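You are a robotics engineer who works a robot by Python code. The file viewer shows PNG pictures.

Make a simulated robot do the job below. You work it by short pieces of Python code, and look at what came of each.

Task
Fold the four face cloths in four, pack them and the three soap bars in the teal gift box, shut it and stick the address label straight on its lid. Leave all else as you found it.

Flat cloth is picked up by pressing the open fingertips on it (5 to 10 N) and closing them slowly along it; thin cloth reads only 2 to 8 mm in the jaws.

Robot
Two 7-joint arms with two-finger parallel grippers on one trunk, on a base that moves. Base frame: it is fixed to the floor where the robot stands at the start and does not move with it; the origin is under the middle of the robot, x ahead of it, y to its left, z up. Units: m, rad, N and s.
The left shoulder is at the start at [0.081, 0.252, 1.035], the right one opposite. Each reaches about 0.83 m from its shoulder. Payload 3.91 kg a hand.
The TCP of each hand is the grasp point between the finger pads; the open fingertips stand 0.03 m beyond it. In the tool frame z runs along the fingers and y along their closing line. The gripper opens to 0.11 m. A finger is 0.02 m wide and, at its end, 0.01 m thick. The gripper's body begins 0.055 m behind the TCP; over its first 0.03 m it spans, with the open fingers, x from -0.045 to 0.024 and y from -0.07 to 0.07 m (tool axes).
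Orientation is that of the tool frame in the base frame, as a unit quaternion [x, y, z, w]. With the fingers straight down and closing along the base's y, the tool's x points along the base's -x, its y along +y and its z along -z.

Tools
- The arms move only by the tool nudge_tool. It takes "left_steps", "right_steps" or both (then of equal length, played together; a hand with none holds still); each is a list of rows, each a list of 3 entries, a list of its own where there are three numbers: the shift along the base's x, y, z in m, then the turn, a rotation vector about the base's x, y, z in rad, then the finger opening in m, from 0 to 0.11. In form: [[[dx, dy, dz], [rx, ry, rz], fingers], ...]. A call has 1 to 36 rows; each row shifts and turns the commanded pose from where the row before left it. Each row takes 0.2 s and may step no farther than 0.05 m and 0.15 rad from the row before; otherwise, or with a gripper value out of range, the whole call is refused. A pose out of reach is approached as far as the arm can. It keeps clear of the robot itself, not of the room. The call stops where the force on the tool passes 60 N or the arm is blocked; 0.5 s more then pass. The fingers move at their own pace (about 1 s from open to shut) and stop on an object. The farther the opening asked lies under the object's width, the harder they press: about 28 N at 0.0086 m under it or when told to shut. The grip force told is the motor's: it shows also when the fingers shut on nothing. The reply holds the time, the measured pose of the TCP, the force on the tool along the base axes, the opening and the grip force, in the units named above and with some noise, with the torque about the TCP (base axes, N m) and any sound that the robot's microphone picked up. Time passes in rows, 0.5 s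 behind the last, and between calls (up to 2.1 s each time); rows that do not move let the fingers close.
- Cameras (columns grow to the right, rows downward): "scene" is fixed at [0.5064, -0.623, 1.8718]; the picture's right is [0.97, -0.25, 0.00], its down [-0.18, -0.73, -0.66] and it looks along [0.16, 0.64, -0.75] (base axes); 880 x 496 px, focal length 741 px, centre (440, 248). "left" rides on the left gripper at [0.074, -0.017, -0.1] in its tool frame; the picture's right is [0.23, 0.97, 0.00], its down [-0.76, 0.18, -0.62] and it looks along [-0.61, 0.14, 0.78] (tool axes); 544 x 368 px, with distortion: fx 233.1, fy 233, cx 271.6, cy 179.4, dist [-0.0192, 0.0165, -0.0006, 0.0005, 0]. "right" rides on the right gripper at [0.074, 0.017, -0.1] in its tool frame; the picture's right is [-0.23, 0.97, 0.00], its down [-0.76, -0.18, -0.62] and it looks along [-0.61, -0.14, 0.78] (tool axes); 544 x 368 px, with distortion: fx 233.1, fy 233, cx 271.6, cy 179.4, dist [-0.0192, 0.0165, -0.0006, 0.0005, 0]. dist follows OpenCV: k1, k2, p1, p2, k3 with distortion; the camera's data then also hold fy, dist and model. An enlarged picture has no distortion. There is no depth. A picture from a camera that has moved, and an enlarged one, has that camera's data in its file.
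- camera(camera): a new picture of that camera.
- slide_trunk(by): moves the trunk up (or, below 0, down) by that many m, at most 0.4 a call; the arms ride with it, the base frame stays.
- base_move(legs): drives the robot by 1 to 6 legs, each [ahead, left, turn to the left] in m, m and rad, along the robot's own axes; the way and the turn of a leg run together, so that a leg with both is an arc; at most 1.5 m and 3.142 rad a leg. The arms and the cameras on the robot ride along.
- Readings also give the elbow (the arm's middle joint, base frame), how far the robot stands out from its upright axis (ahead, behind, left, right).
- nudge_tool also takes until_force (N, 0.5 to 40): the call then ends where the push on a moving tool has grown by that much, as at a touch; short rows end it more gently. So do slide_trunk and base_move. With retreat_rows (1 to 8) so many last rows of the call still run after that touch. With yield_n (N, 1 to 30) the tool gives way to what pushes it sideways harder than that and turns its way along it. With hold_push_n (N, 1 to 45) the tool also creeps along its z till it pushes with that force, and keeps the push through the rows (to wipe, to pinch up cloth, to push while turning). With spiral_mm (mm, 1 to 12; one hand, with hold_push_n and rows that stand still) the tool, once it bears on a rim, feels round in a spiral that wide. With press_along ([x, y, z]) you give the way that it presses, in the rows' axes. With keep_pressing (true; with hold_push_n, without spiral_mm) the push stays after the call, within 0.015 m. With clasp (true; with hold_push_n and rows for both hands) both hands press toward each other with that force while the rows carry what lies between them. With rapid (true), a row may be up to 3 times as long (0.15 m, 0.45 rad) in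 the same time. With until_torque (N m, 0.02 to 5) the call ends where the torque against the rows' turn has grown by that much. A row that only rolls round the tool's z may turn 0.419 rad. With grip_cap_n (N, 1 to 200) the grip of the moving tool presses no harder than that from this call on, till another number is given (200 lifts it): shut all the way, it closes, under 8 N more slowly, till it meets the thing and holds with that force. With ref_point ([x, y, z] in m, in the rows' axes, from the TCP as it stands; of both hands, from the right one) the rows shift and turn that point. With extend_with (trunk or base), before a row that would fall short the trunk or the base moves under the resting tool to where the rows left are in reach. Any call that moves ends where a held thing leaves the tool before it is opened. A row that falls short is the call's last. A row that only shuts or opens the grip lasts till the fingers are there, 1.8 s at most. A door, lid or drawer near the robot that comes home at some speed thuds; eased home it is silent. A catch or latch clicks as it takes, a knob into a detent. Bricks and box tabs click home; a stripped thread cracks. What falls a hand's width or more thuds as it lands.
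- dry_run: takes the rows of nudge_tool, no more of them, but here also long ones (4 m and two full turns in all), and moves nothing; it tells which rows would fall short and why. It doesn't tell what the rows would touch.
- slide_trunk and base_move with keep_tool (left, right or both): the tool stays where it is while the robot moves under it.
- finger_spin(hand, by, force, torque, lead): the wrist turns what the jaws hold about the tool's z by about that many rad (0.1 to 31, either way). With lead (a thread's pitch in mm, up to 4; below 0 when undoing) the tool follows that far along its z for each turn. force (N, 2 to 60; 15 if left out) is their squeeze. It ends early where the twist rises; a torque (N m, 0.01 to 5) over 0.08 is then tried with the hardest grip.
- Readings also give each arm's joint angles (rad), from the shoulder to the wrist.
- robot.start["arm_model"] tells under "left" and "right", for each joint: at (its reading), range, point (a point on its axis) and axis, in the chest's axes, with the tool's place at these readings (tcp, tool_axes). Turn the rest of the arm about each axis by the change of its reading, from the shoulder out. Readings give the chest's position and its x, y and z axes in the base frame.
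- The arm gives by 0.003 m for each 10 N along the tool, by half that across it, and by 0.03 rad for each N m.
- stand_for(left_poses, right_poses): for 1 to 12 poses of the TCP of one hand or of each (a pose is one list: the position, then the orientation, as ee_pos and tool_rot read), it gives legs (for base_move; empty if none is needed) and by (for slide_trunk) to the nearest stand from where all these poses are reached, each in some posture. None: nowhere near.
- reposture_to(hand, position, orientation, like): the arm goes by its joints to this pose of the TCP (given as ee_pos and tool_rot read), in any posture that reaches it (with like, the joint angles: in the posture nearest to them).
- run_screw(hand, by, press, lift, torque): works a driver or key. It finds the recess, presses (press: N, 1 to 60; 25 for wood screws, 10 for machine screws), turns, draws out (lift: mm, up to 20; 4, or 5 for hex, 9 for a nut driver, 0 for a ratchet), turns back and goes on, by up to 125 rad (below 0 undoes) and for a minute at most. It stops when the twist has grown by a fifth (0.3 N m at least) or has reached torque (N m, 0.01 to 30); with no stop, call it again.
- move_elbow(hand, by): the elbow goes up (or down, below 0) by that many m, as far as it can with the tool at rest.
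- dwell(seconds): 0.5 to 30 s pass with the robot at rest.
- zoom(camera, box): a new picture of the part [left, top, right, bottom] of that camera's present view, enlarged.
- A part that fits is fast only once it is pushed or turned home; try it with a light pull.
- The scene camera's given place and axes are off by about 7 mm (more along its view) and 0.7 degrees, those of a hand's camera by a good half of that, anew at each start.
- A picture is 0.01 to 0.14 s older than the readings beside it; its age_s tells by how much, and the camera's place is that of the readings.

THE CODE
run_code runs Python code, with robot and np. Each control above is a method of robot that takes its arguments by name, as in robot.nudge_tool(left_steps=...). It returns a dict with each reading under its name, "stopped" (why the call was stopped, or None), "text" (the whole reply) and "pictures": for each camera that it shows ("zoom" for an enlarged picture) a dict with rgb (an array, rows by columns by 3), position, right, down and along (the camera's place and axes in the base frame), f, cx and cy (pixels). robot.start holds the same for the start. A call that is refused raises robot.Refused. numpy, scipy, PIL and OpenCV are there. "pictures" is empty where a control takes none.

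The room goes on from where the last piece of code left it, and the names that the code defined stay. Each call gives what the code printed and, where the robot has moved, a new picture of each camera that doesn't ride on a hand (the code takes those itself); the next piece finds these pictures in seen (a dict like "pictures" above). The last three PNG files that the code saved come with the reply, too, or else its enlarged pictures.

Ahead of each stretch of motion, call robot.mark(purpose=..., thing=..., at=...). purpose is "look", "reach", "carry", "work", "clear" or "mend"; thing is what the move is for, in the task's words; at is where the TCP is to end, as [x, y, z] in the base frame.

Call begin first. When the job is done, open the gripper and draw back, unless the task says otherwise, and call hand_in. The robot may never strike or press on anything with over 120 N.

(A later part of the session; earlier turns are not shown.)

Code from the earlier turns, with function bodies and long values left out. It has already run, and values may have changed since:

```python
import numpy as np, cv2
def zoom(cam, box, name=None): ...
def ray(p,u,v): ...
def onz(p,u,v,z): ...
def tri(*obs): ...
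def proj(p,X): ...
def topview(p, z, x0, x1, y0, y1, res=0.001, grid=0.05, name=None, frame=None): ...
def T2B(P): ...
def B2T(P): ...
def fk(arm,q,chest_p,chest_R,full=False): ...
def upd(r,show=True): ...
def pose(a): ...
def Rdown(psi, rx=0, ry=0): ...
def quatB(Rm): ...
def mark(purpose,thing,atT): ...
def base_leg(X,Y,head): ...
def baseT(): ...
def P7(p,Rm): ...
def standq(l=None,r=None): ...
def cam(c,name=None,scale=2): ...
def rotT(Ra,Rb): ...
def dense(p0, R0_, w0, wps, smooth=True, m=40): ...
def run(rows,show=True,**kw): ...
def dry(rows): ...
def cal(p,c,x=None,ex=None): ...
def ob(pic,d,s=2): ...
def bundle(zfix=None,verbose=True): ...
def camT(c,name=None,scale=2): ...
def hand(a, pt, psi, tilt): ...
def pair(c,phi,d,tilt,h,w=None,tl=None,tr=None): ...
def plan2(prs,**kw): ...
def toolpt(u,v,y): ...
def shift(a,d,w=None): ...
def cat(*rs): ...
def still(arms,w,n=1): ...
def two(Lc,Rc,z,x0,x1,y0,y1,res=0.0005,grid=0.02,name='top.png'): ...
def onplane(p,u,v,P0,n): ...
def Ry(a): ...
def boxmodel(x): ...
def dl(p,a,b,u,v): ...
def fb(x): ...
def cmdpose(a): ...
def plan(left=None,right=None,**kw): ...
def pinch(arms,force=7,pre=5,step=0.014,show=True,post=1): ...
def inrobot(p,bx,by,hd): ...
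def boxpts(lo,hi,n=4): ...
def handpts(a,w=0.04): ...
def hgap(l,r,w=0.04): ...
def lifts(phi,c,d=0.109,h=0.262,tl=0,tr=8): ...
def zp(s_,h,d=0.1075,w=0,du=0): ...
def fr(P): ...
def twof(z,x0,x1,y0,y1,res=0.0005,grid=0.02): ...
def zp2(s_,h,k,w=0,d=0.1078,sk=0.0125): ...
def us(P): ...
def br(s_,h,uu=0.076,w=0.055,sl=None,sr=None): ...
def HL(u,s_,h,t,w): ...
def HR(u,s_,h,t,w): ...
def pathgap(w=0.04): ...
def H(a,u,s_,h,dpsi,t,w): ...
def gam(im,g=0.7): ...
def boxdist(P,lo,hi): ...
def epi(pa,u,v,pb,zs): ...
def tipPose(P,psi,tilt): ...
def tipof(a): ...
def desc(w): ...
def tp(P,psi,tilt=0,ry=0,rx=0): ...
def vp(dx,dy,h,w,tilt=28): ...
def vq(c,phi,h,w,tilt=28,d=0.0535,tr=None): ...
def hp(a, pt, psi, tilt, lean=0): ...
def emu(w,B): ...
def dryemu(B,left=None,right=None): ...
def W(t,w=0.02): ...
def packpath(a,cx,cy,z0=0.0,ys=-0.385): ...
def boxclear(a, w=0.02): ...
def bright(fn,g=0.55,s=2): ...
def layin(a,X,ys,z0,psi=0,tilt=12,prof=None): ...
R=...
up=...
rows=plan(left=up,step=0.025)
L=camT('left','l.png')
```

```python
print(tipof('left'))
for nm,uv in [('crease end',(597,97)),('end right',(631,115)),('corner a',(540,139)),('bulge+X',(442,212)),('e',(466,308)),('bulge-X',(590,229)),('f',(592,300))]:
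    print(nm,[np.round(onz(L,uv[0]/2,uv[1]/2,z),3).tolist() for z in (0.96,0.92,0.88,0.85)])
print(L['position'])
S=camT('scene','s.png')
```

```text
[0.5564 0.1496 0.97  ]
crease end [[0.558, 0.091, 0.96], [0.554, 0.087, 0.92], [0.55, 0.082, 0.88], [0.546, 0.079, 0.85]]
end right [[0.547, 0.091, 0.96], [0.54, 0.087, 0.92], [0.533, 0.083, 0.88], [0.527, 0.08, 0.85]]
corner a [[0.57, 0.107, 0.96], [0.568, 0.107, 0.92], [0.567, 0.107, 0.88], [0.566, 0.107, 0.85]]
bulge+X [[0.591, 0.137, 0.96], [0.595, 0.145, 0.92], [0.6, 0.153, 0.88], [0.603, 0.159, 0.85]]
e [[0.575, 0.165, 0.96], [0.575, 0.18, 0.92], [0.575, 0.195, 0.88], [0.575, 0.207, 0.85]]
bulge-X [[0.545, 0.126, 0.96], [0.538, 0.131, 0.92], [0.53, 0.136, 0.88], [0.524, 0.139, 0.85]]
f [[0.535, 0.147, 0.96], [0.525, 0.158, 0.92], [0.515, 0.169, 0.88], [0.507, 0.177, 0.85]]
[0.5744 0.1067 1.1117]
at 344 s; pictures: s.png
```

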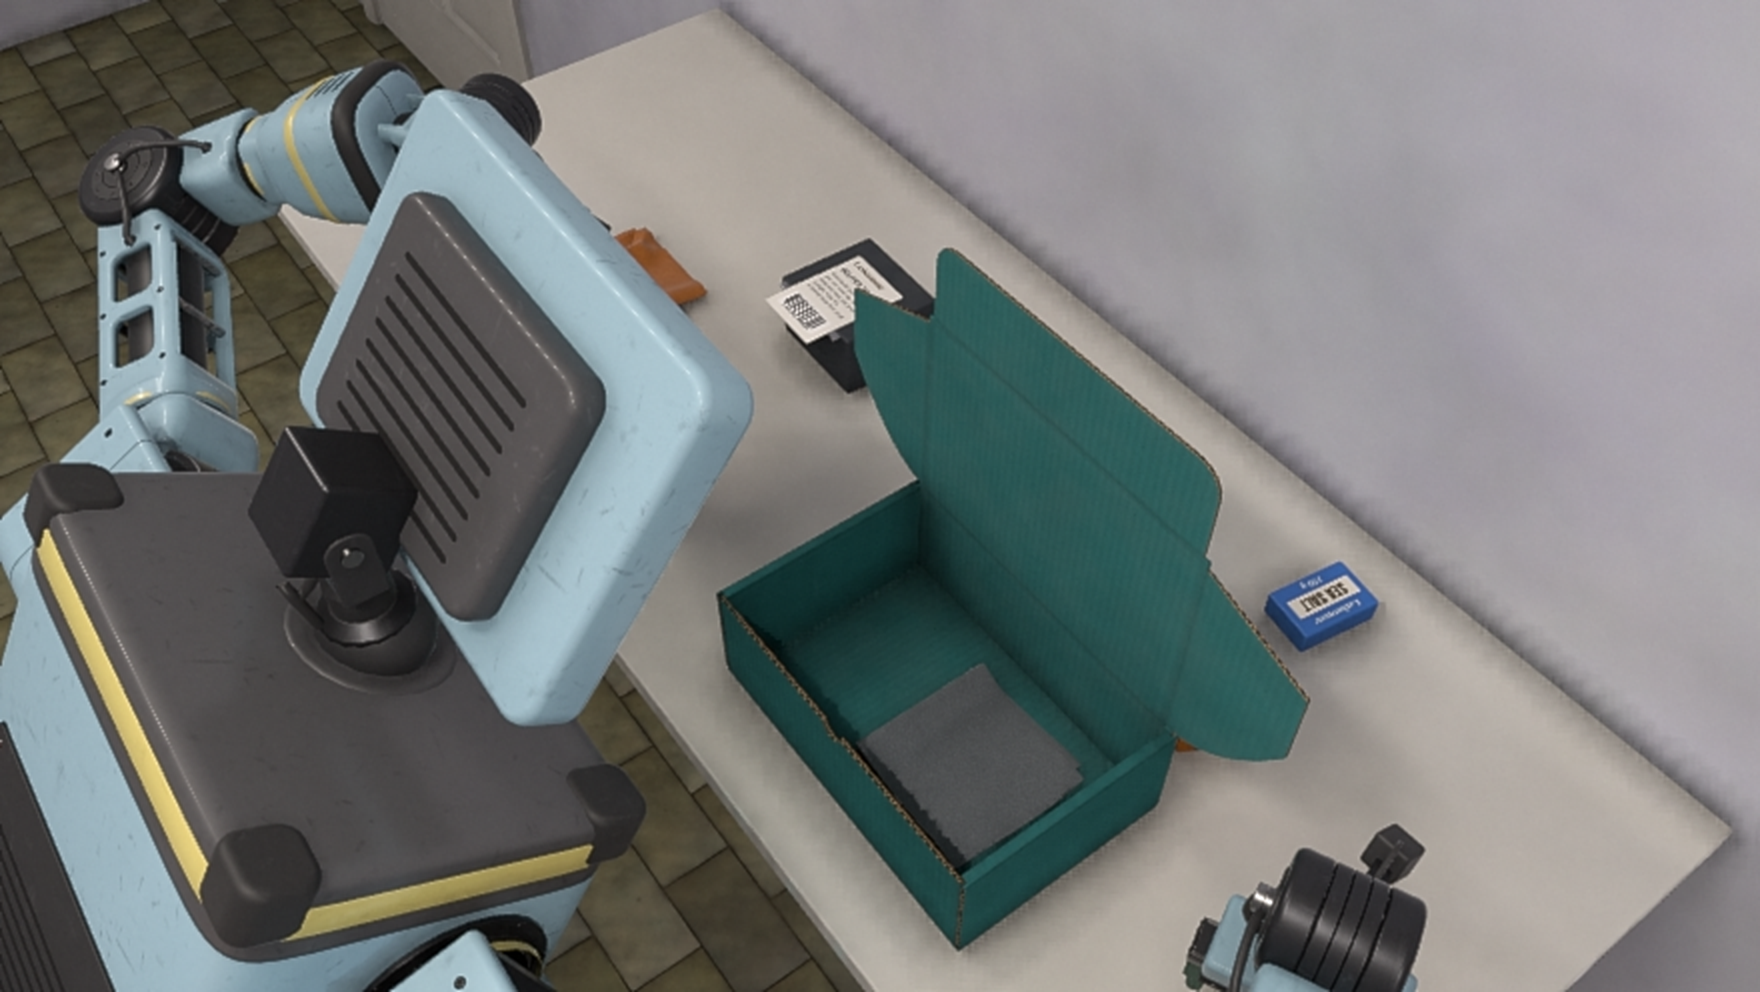

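```python
wp=[W(hp('left',[0.60,0.07,0.225],-50,12,0),0),W(hp('left',[0.635,-0.09,0.27],-8,12,0),0)]
rows=plan(left=wp,step=0.035,rstep=0.11); print(boxclear('left')); d=dry(rows)
if 'every row' in d['text']:
    mark('carry','pink face cloth',[0.66,-0.24,0.86])
    r=run(rows)
    L=camT('left','l.png')
    zs=cal(zoom('scene',[340,130,540,330],'zs.png'),'scene')
```

```text
{'front': np.float64(0.176), 'left': np.float64(0.164), 'right': np.float64(0.342), 'lid': np.float64(0.053), 'wl': np.float64(0.093), 'wr': np.float64(0.289)}
DRY 13 rows: every row is in reach
t=348.4 stopped=None
 l T=[ 0.638  -0.0906  1.1075] z=[ 0.21 -0.03 -0.98] x=[ 0.97 -0.14  0.21] w=0.0022 g=28.2 F=[ 0.2 -0.4 -0.1] elb=[0.48 0.19 1.21] q=[ 2.76  0.43 -1.58  1.63 -1.19  1.68  1.09]
 r T=[ 0.6487 -0.6187  0.9521] z=[ 0.19  0.1  -0.98] x=[0.88 0.43 0.21] w=0.1004 g=0.0 F=[-0.5 -0.2  0.5] elb=[ 0.33 -0.74  1.06] q=[ 2.39  1.31 -1.54  1.75 -1.46  1.6  -0.01]
 | left joints allow a turn about the tool's z of: [4.189, -1.92]
at 349 s; pictures: scene, l.png, zs.png
```

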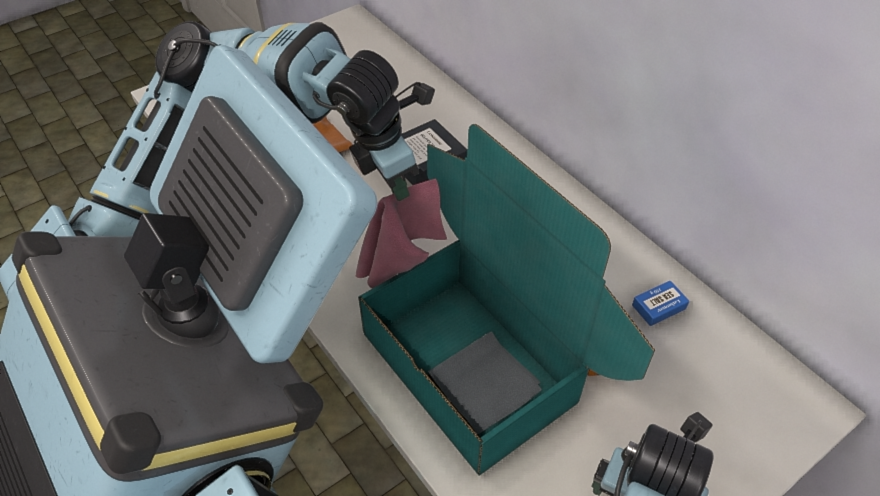

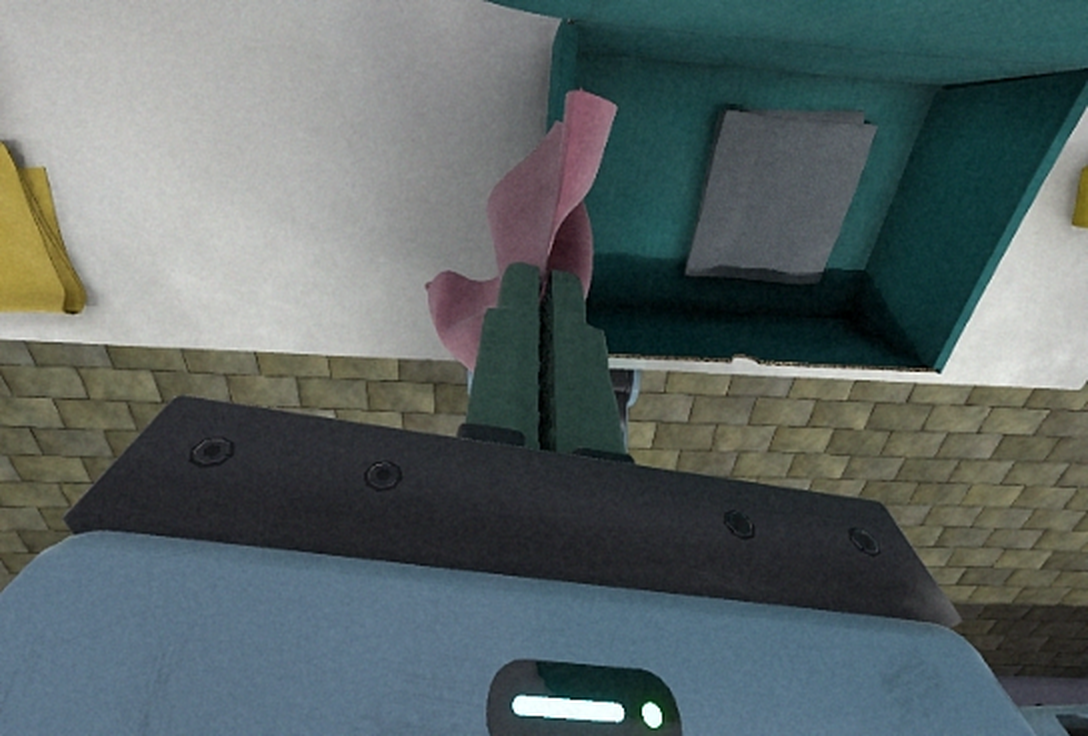

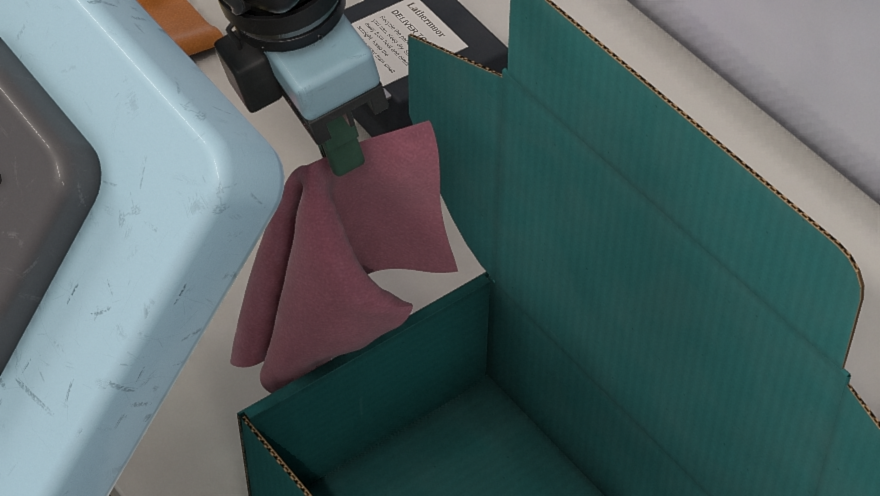

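```python
zs=cal(zoom('scene',[345,165,465,300],'zs.png'),'scene'); bright('zs.png',0.7,2)
zl=cal(zoom('left',[190,30,340,210],'zl.png'),'left'); bright('zl.png',0.7,2)
print(zs['rgb'].shape,zl['rgb'].shape,tipof('left'))
```

```text
(496, 880, 3) (371, 544, 3) [ 0.6442 -0.0915  1.0782]
at 351 s; pictures: zs.png, zl.png
```

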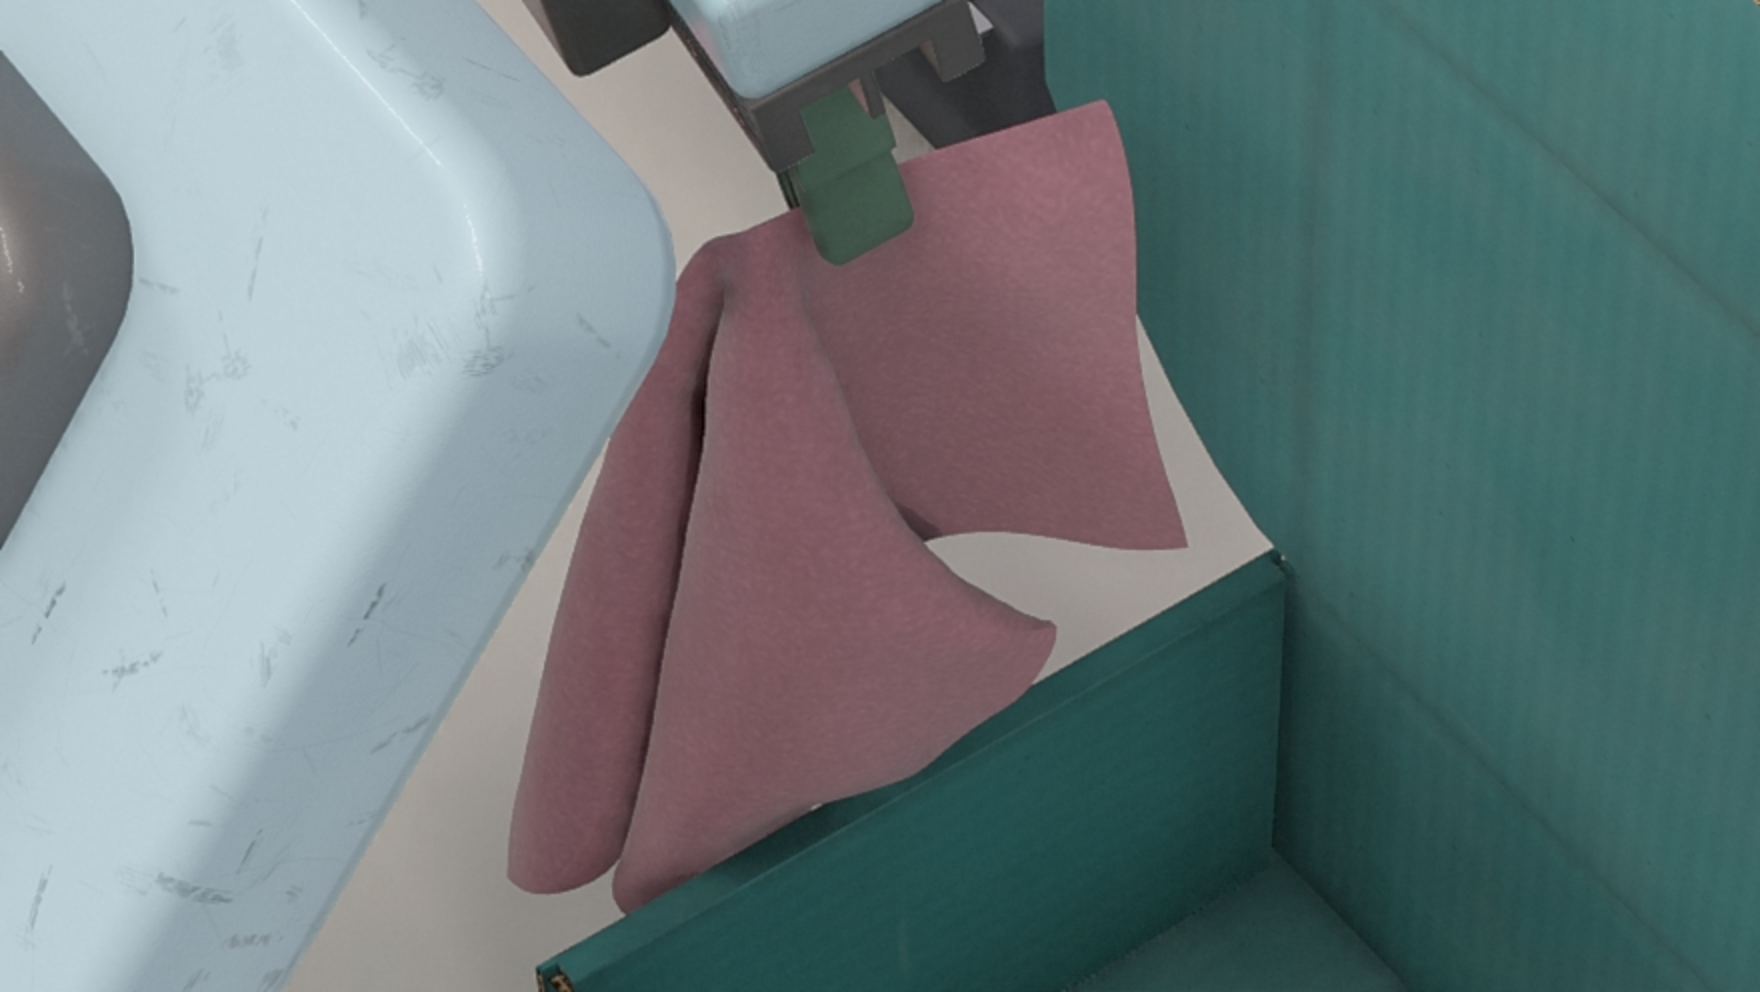

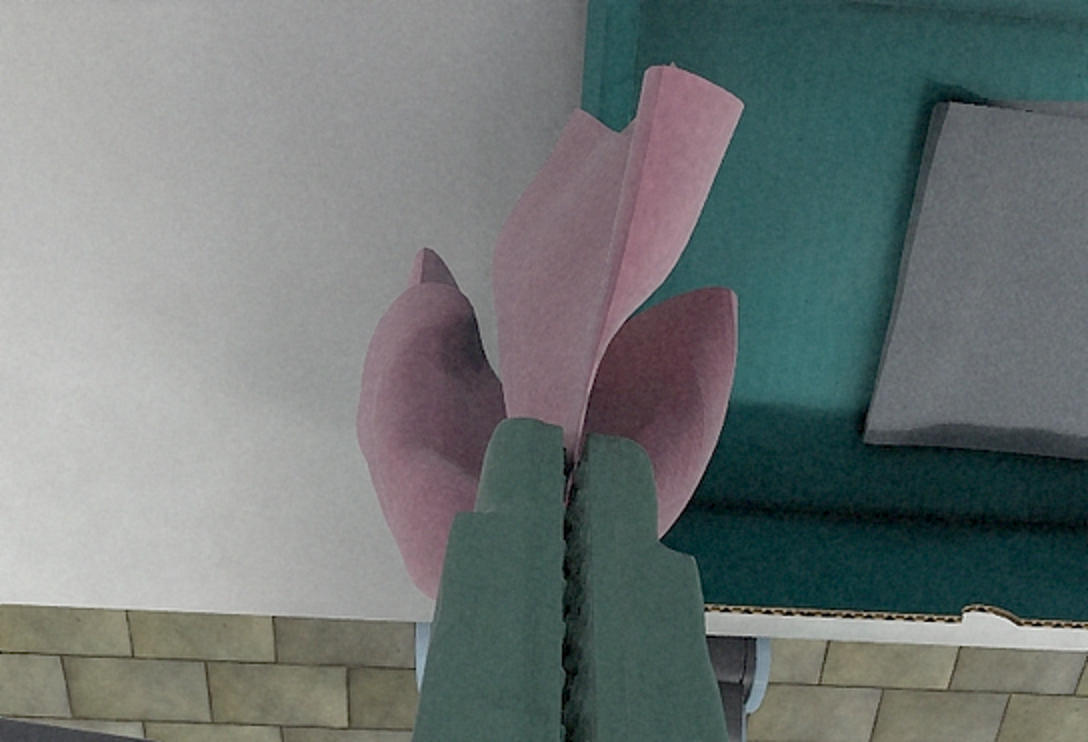

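```python
Lw8=[W(hp('left',[0.625,-0.02,0.30],-25,16,0),0),W(hp('left',[0.62,0.08,0.31],-60,24,0),0),W(hp('left',[0.62,0.13,0.31],-90,32,0),0)]
Rw8=[W(tp([0.62,-0.56,1.0],40,22),0.06),W(tp([0.61,-0.33,1.05],68,45),0.04),W(tp([0.62,-0.065,1.04],90,68),0.03)]
rows=plan(left=Lw8,right=Rw8,step=0.045,rstep=0.13); print(boxclear('left'),boxclear('right',0.06),pathgap(0.03).min()); d=dry(rows)
if 'every row' in d['text']:
    mark('mend','pink face cloth',Rw8[-1][0])
    r=run(rows)
    L=camT('left','l.png');R=camT('right','r.png')
```

```text
{'front': np.float64(0.184), 'left': np.float64(0.167), 'right': np.float64(0.341), 'lid': np.float64(0.053), 'wl': np.float64(0.094), 'wr': np.float64(0.289)} {'front': np.float64(0.122), 'left': np.float64(0.125), 'right': np.float64(0.12), 'lid': np.float64(0.062), 'wl': np.float64(0.068), 'wr': np.float64(0.089)} 0.191
DRY 14 rows: every row is in reach
t=354.4 stopped=None
 l T=[0.6202 0.1373 1.1471] z=[ 0.   -0.53 -0.85] x=[ 0.   -0.85  0.53] w=0.0022 g=28.0 F=[ 0.1 -0.8 -0.5] elb=[0.41 0.35 1.12] q=[ 2.53  1.02 -1.24  1.52 -0.9   1.85 -0.75]
 r T=[ 0.6196 -0.093   1.0513] z=[ 0.01  0.93 -0.37] x=[-0.    0.37  0.93] w=0.0292 g=0.0 F=[-0.8 -0.9  1.2] elb=[ 0.53 -0.55  1.05] q=[ 2.17  0.49 -1.32  1.85 -1.19  0.65 -0.32]
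 | left joints allow a turn about the tool's z of: [2.269, -3.84] | right joints allow a turn about the tool's z of: [4.887, -2.793]
at 355 s; pictures: scene, l.png, r.png
```

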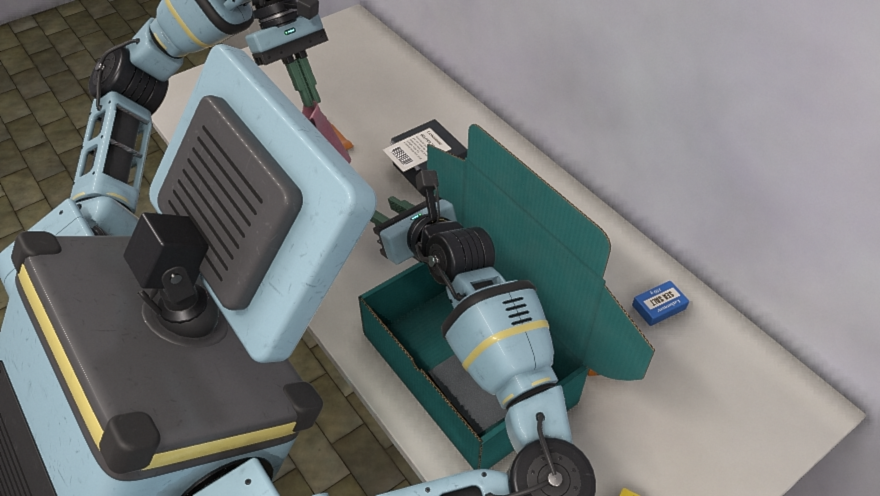

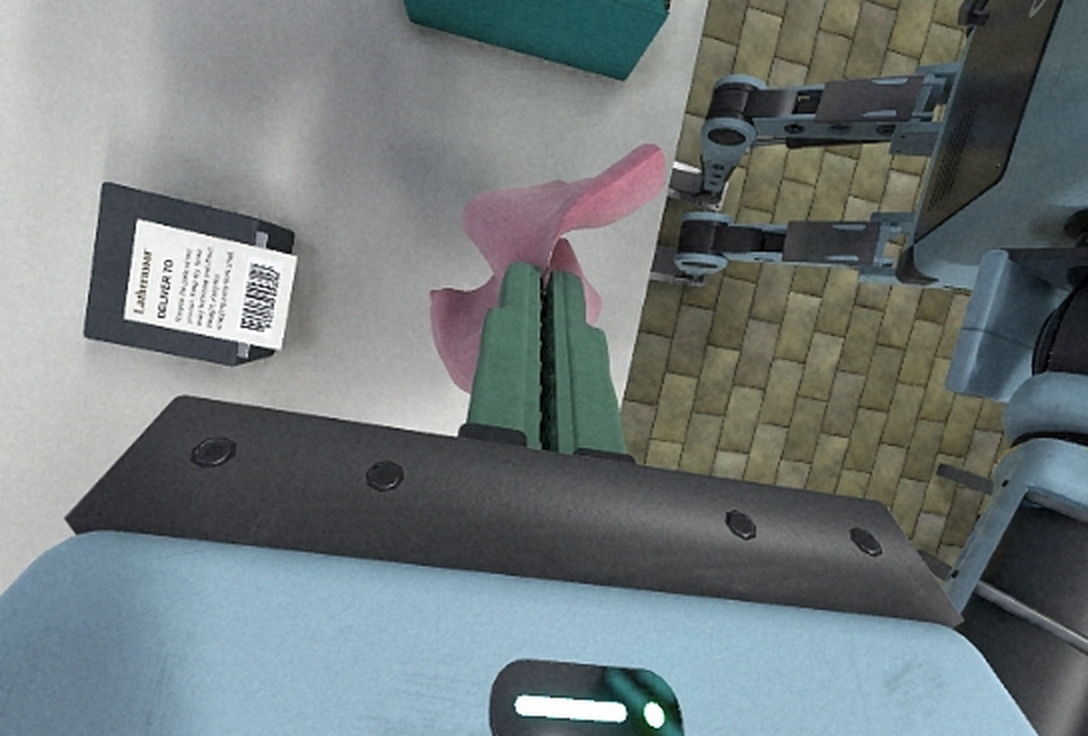

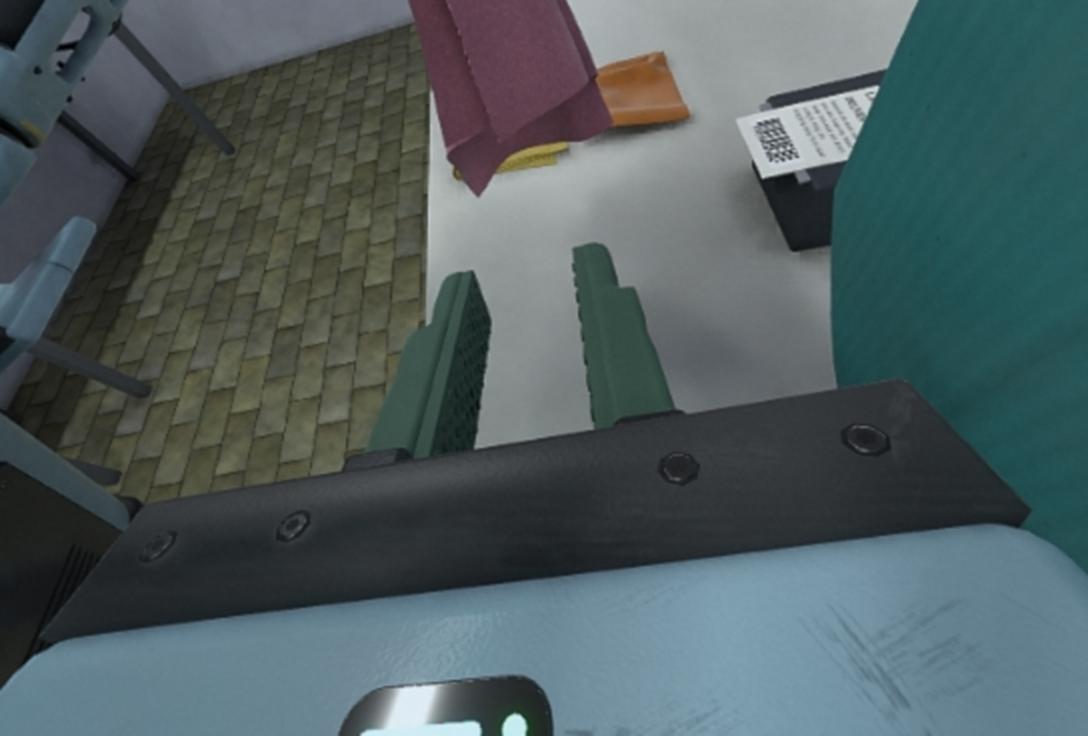

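```python
zr=cal(zoom('right',[185,0,325,110],'zr.png'),'right'); bright('zr.png',0.6,2)
zl=cal(zoom('left',[200,55,350,200],'zl.png'),'left'); bright('zl.png',0.9,2)
print(tipof('left'),tipof('right'),R['position'],L['position'])
```

```text
[0.6202 0.1215 1.1216] [ 0.6198 -0.0651  1.0401] [ 0.639  -0.159   1.1541] [0.6348 0.1266 1.2702]
at 357 s; pictures: zr.png, zl.png
```

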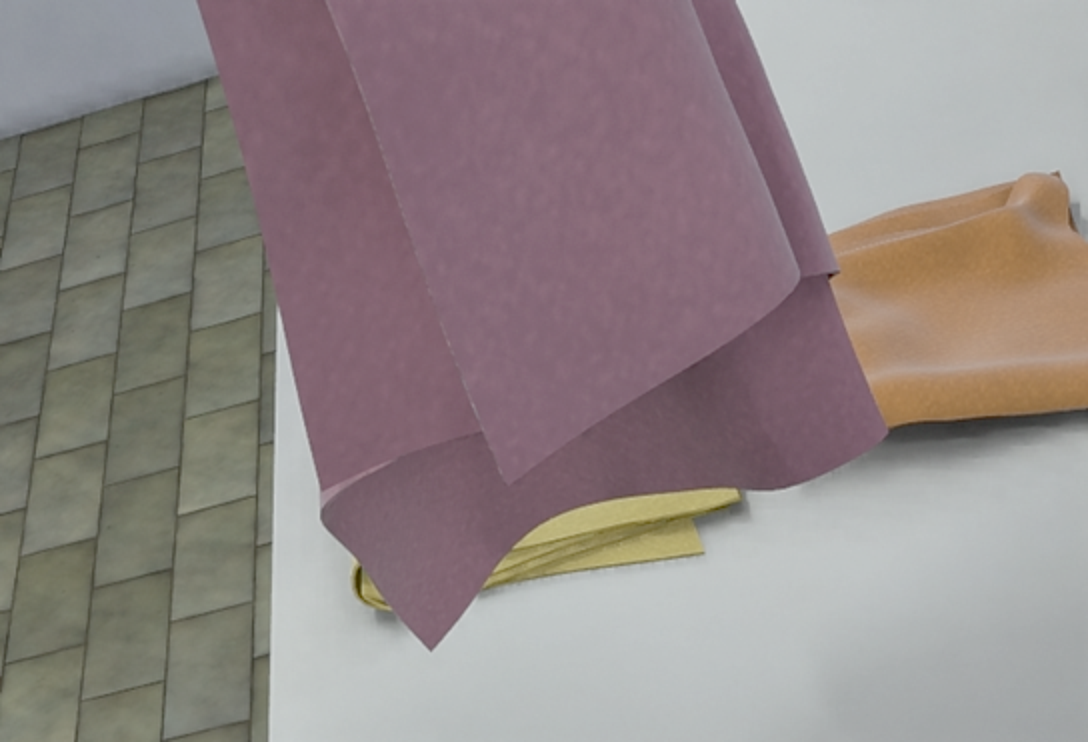

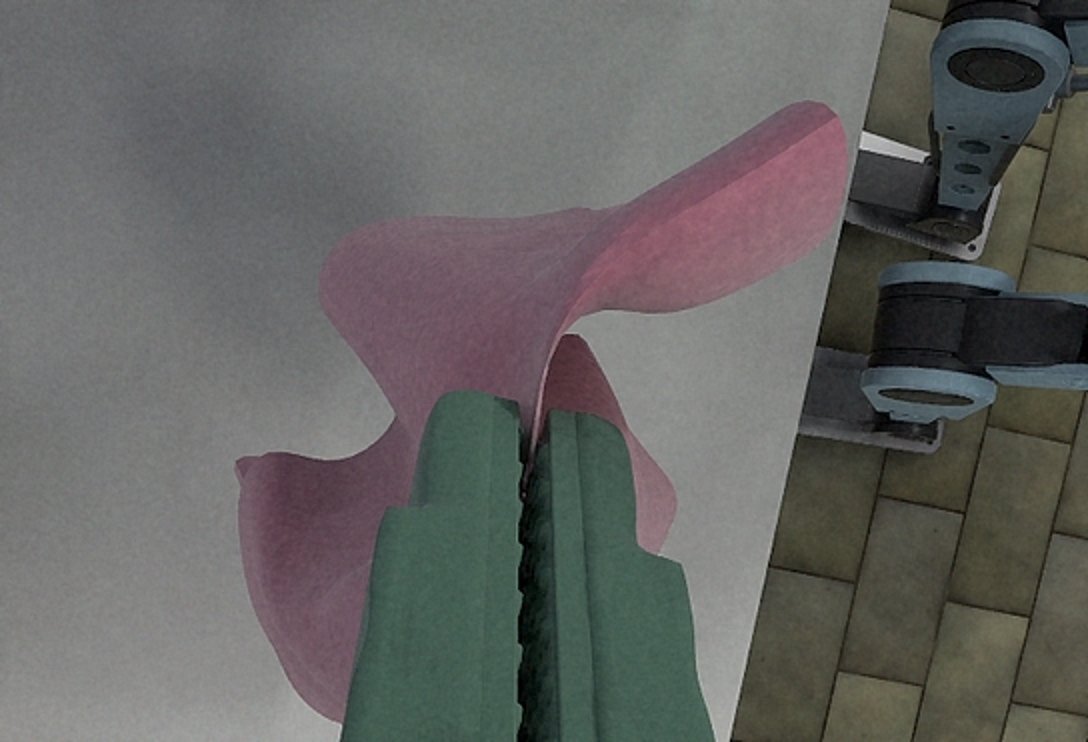

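```python
P=tipof('left')+[0,0,0.005]
def onsphere(p,u,v,C,r):
    o,d=ray(p,u,v); b=(C-o)@d; q=np.linalg.norm(o+b*d-C)
    if q>r: return ('miss',round(q,3),np.round(o+b*d,3))
    s=np.sqrt(r*r-q*q); return np.round(o+(b-s)*d,3),np.round(o+(b+s)*d,3),round(q,3)
for nm,uv,r_ in [('C1',(510,485),0.143),('C1 edge top',(325,0),0.09),('lobe',(798,275),0.135),('C3',(432,650),0.235),('lobe2',(322,515),0.19),('lobe3',(886,435),0.22)]:
    print(nm,onsphere(zr,uv[0]/2,uv[1]/2,P,r_))
for nm,uv,r_ in [('M',(815,102),0.064),('lobe',(330,260),0.135),('C1?',(585,208),0.143)]:
    print(nm,onsphere(zl,uv[0]/2,uv[1]/2,P,r_))
print(tri((zr,510/2,485/2),(zl,585/2,208/2)),tri((zr,798/2,275/2),(zl,322/2,275/2)))
```

```text
C1 (array([0.614, 0.007, 1.041]), array([0.603, 0.081, 0.991]), np.float64(0.136))
C1 edge top (array([0.605, 0.049, 1.076]), array([0.591, 0.136, 1.043]), np.float64(0.077))
lobe (array([0.651, 0.012, 1.053]), array([0.657, 0.107, 0.998]), np.float64(0.123))
C3 (array([ 0.628, -0.113,  1.117]), array([0.561, 0.156, 0.902]), np.float64(0.156))
lobe2 (array([ 0.612, -0.065,  1.091]), array([0.552, 0.145, 0.951]), np.float64(0.139))
lobe3 (array([ 0.646, -0.096,  1.109]), array([0.677, 0.169, 0.919]), np.float64(0.147))
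M (array([0.609, 0.093, 1.183]), array([0.589, 0.067, 1.116]), np.float64(0.052))
lobe (array([0.636, 0.125, 1.261]), array([0.654, 0.08 , 1.003]), np.float64(0.032))
C1? (array([0.635, 0.126, 1.269]), array([0.602, 0.056, 1.001]), np.float64(0.031))
(array([0.6046, 0.058 , 1.0064]), [0.0019, 0.0019]) (array([0.6552, 0.0848, 1.0106]), [0.0004, 0.0004])
at 357 s; pictures: none, as the robot has not moved
```

```python
P0=tipof('left')
Lw9=[W(tp(P0,-50,32),0)]
Rw9=[W(tp([0.62,-0.005,1.028],68,80),0.026)]
rows=plan(left=Lw9,right=Rw9,step=0.03,rstep=0.10); print(boxclear('right',0.03),pathgap(0.03).min()); d=dry(rows)
if 'every row' in d['text']:
    mark('mend','pink face cloth',Rw9[-1][0])
    r=run(rows)
    L=camT('left','l.png');R=camT('right','r.png')
```

```text
{'front': np.float64(0.09), 'left': np.float64(0.088), 'right': np.float64(0.18), 'lid': np.float64(0.063), 'wl': np.float64(0.069), 'wr': np.float64(0.12)} 0.127
DRY 8 rows: every row is in reach
t=359.1 stopped=None
 l T=[0.6101 0.1346 1.1476] z=[ 0.34 -0.41 -0.85] x=[ 0.54 -0.65  0.53] w=0.0022 g=27.9 F=[ 0.3 -1.3  0. ] elb=[0.36 0.37 1.12] q=[ 2.65  1.16 -1.3   1.82 -1.11  1.63 -0.04]
 r T=[ 0.6087 -0.0326  1.0337] z=[ 0.37  0.91 -0.18] x=[0.07 0.16 0.98] w=0.0262 g=0.1 F=[-0.7 -1.4  1.3] elb=[ 0.54 -0.51  1.  ] q=[ 2.02  0.34 -1.34  2.05 -2.51  0.64  0.9 ]
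 | left joints allow a turn about the tool's z of: [2.967, -2.967] | right joints allow a turn about the tool's z of: [3.142, -4.538]
at 360 s; pictures: scene, l.png, r.png
```

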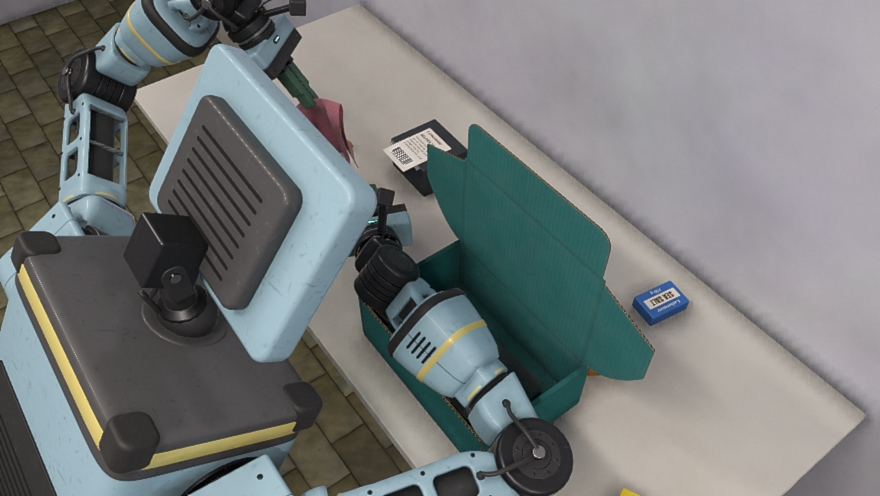

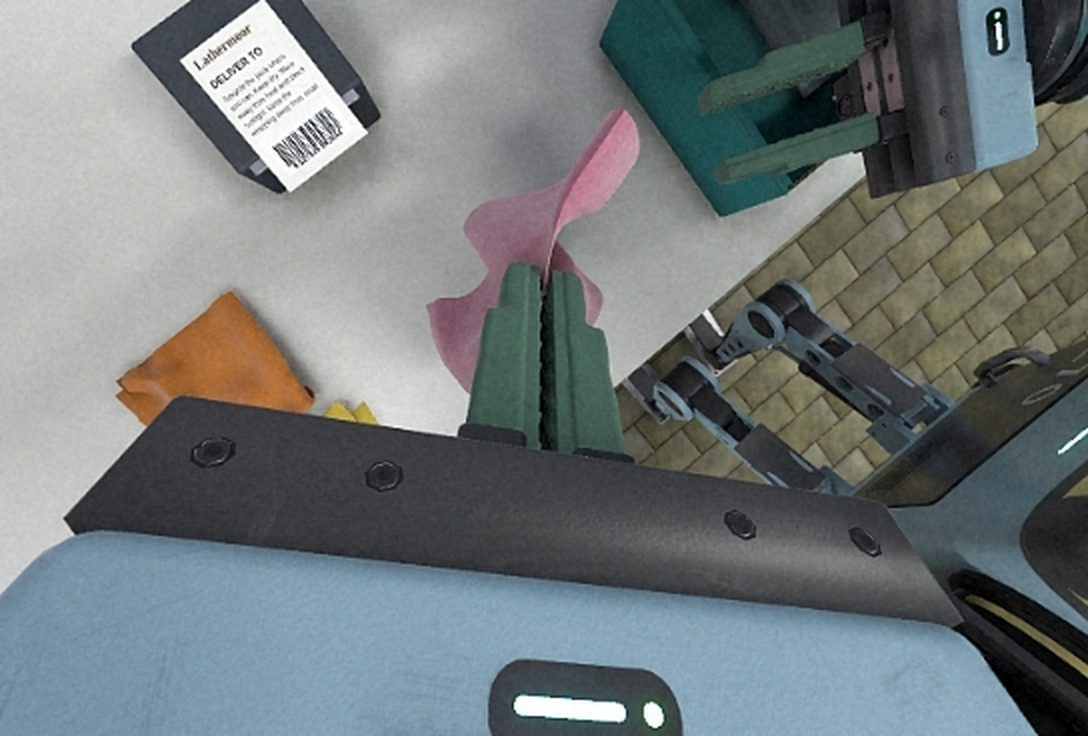

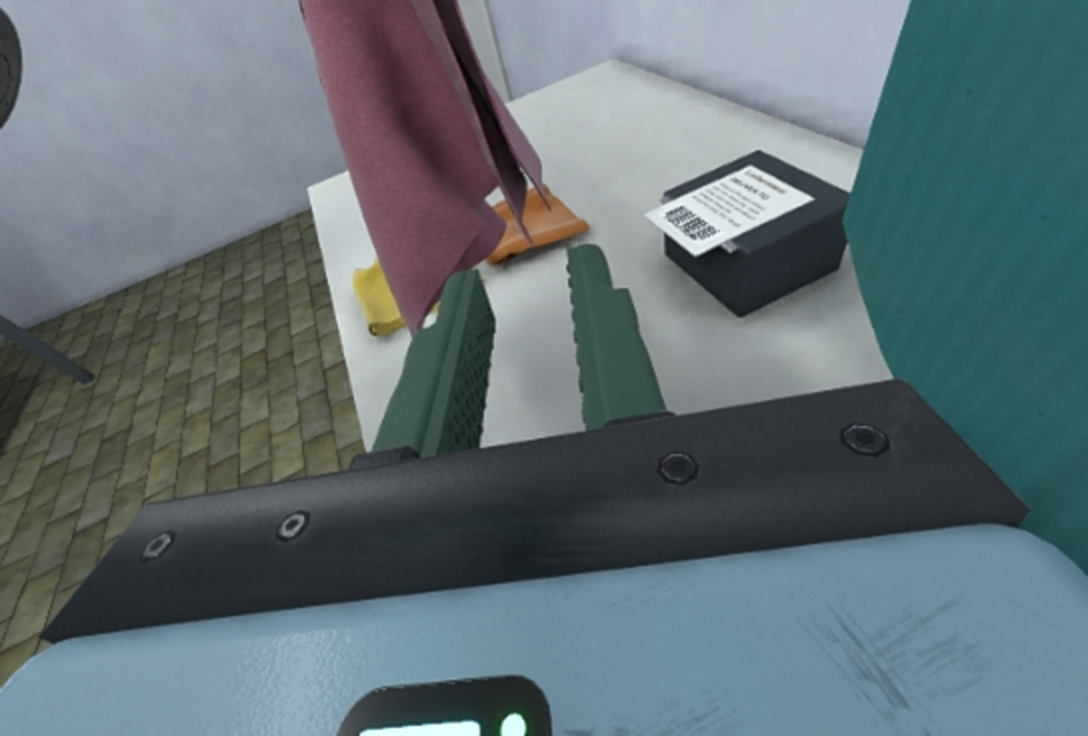

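```python
zr=cal(zoom('right',[200,10,320,140],'zr.png'),'right'); bright('zr.png',0.6,2)
zs=cal(zoom('scene',[290,85,390,185],'zs.png'),'scene'); bright('zs.png',0.8,1)
zl=cal(zoom('left',[220,45,340,150],'zl.png'),'left'); bright('zl.png',0.9,2)
```

```text
at 360 s; pictures: zr.png, zs.png, zl.png
```

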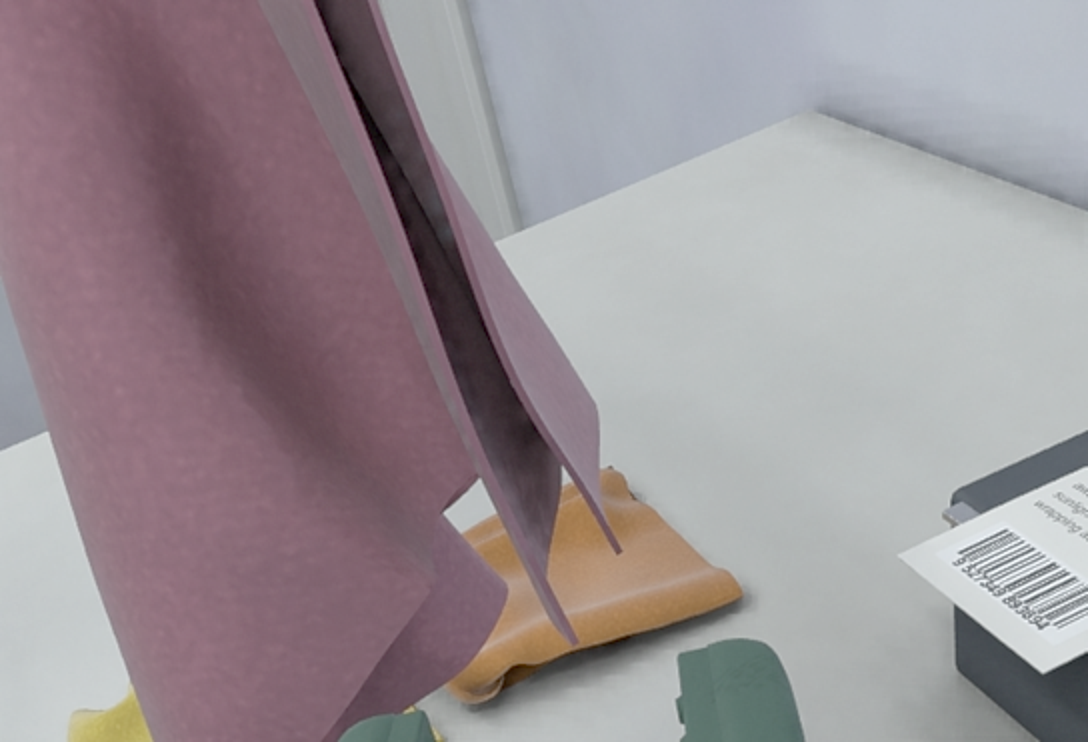

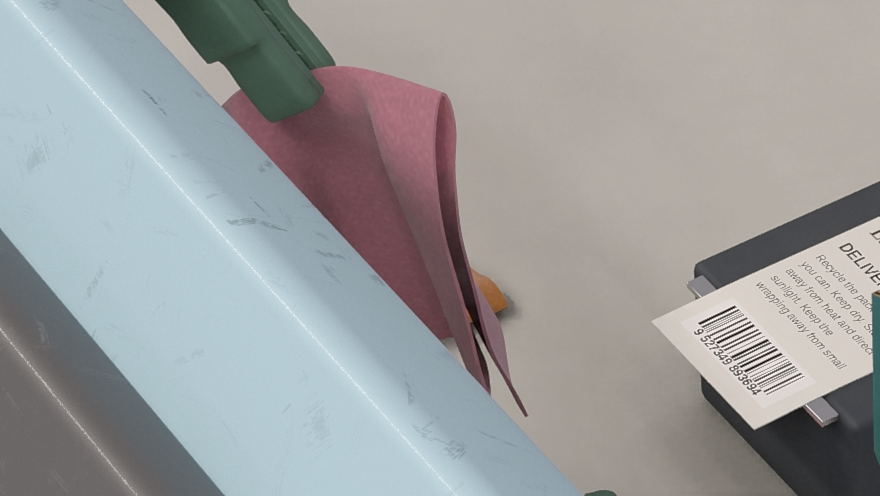

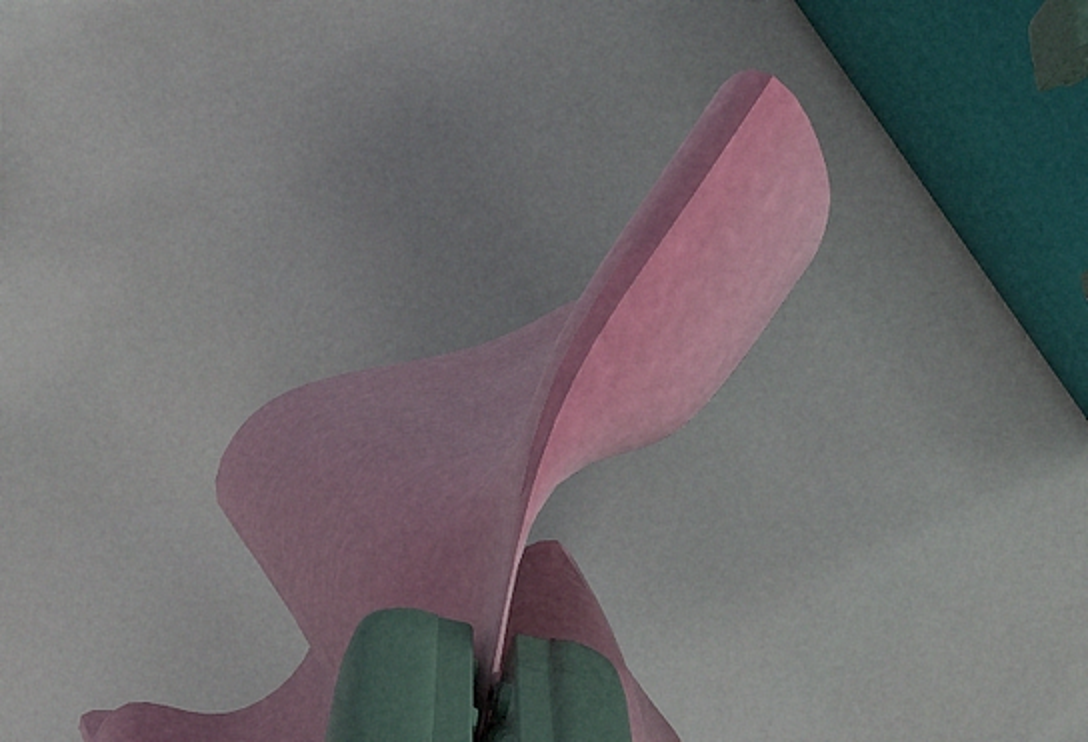

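```python
Ca,e=tri((zr,618/2,553/2),(zs,526,416)); print('Ca',Ca,e,np.linalg.norm(Ca-P))
pr,Rr=pose('right')
print('tool',Rr.T@(Ca-pr))
o,d=ray(zr,575/2,645/2)
for s in np.arange(0.18,0.25,0.01):
    X=o+s*d; print(round(s,2),np.round(X,4),'dist P',round(np.linalg.norm(X-P),3),'tool',np.round(Rr.T@(X-pr),4),'scene',np.round(proj(zs,X)[0]),'left',np.round(proj(zl,X)[0]*2))
print(np.linalg.norm(Ca-o),np.round(proj(zl,Ca)[0]*2))
for a,b in [((515,385),(478,300)),((440,165),(457,215))]:
    X,e=tri((zr,a[0]/2,a[1]/2),(zs,*b)); print(X,e,Rr.T@(X-pr))
```

```text
Ca [0.6506 0.0519 1.015 ] [0.0022, 0.0022] 0.1350531048457246
tool [-0.002   0.0075  0.0958]
0.18 [0.6319 0.0258 1.0203] dist P 0.143 tool [-0.0022 -0.0002  0.0642] scene [514. 476.] left [823. 278.]
0.19 [0.6339 0.0339 1.0147] dist P 0.143 tool [-0.0062 -0.0014  0.0733] scene [507. 472.] left [764. 311.]
0.2 [0.6359 0.042  1.0092] dist P 0.143 tool [-0.0103 -0.0025  0.0824] scene [501. 467.] left [707. 342.]
0.21 [0.6378 0.05   1.0036] dist P 0.143 tool [-0.0143 -0.0037  0.0914] scene [495. 463.] left [652. 372.]
0.22 [0.6398 0.0581 0.998 ] dist P 0.145 tool [-0.0183 -0.0048  0.1005] scene [489. 459.] left [599. 401.]
0.23 [0.6418 0.0662 0.9925] dist P 0.147 tool [-0.0224 -0.006   0.1096] scene [483. 455.] left [549. 429.]
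0.24 [0.6438 0.0742 0.9869] dist P 0.149 tool [-0.0264 -0.0071  0.1187] scene [477. 452.] left [500. 456.]
0.25 [0.6458 0.0823 0.9813] dist P 0.153 tool [-0.0305 -0.0083  0.1277] scene [471. 448.] left [452. 482.]
0.2083640204824115 [609. 293.]
[0.6588 0.1005 1.0241] [0.0064, 0.0064] [ 0.0155 -0.0031  0.1417]
[0.6594 0.1097 1.0562] [0.0062, 0.0062] [ 0.0486 -0.0061  0.1446]
at 360 s; pictures: none, as the robot has not moved
```

```python
zr_prev=zr
pr,Rr=pose('right')
w=[(pr+Rr@[-0.005,-0.011,0.036],Rr,0.026)]
mark('mend','pink face cloth',w[-1][0])
r=run(plan(right=w,step=0.02))
R=camT('right','r.png')
zr=cal(zoom('right',[220,60,340,190],'zr.png'),'right'); bright('zr.png',0.6,2)
zl=cal(zoom('left',[260,20,400,130],'zl.png'),'left'); bright('zl.png',0.8,2)
```

```text
t=360.8 stopped=None
 l T=[0.6102 0.1343 1.1475] z=[ 0.34 -0.41 -0.85] x=[ 0.54 -0.65  0.53] w=0.0022 g=28.7 F=[ 0.4 -0.9 -0.2] elb=[0.36 0.37 1.12] q=[ 2.65  1.16 -1.3   1.82 -1.11  1.63 -0.04]
 r T=[0.6118 0.0043 1.0217] z=[ 0.37  0.91 -0.18] x=[0.07 0.16 0.98] w=0.0262 g=0.1 F=[-0.7 -1.4  1.2] elb=[ 0.55 -0.47  0.99] q=[ 2.    0.23 -1.36  1.95 -2.58  0.64  0.91]
 | right joints allow a turn about the tool's z of: [2.793, -4.363]
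at 361 s; pictures: scene, r.png, zr.png, zl.png
```

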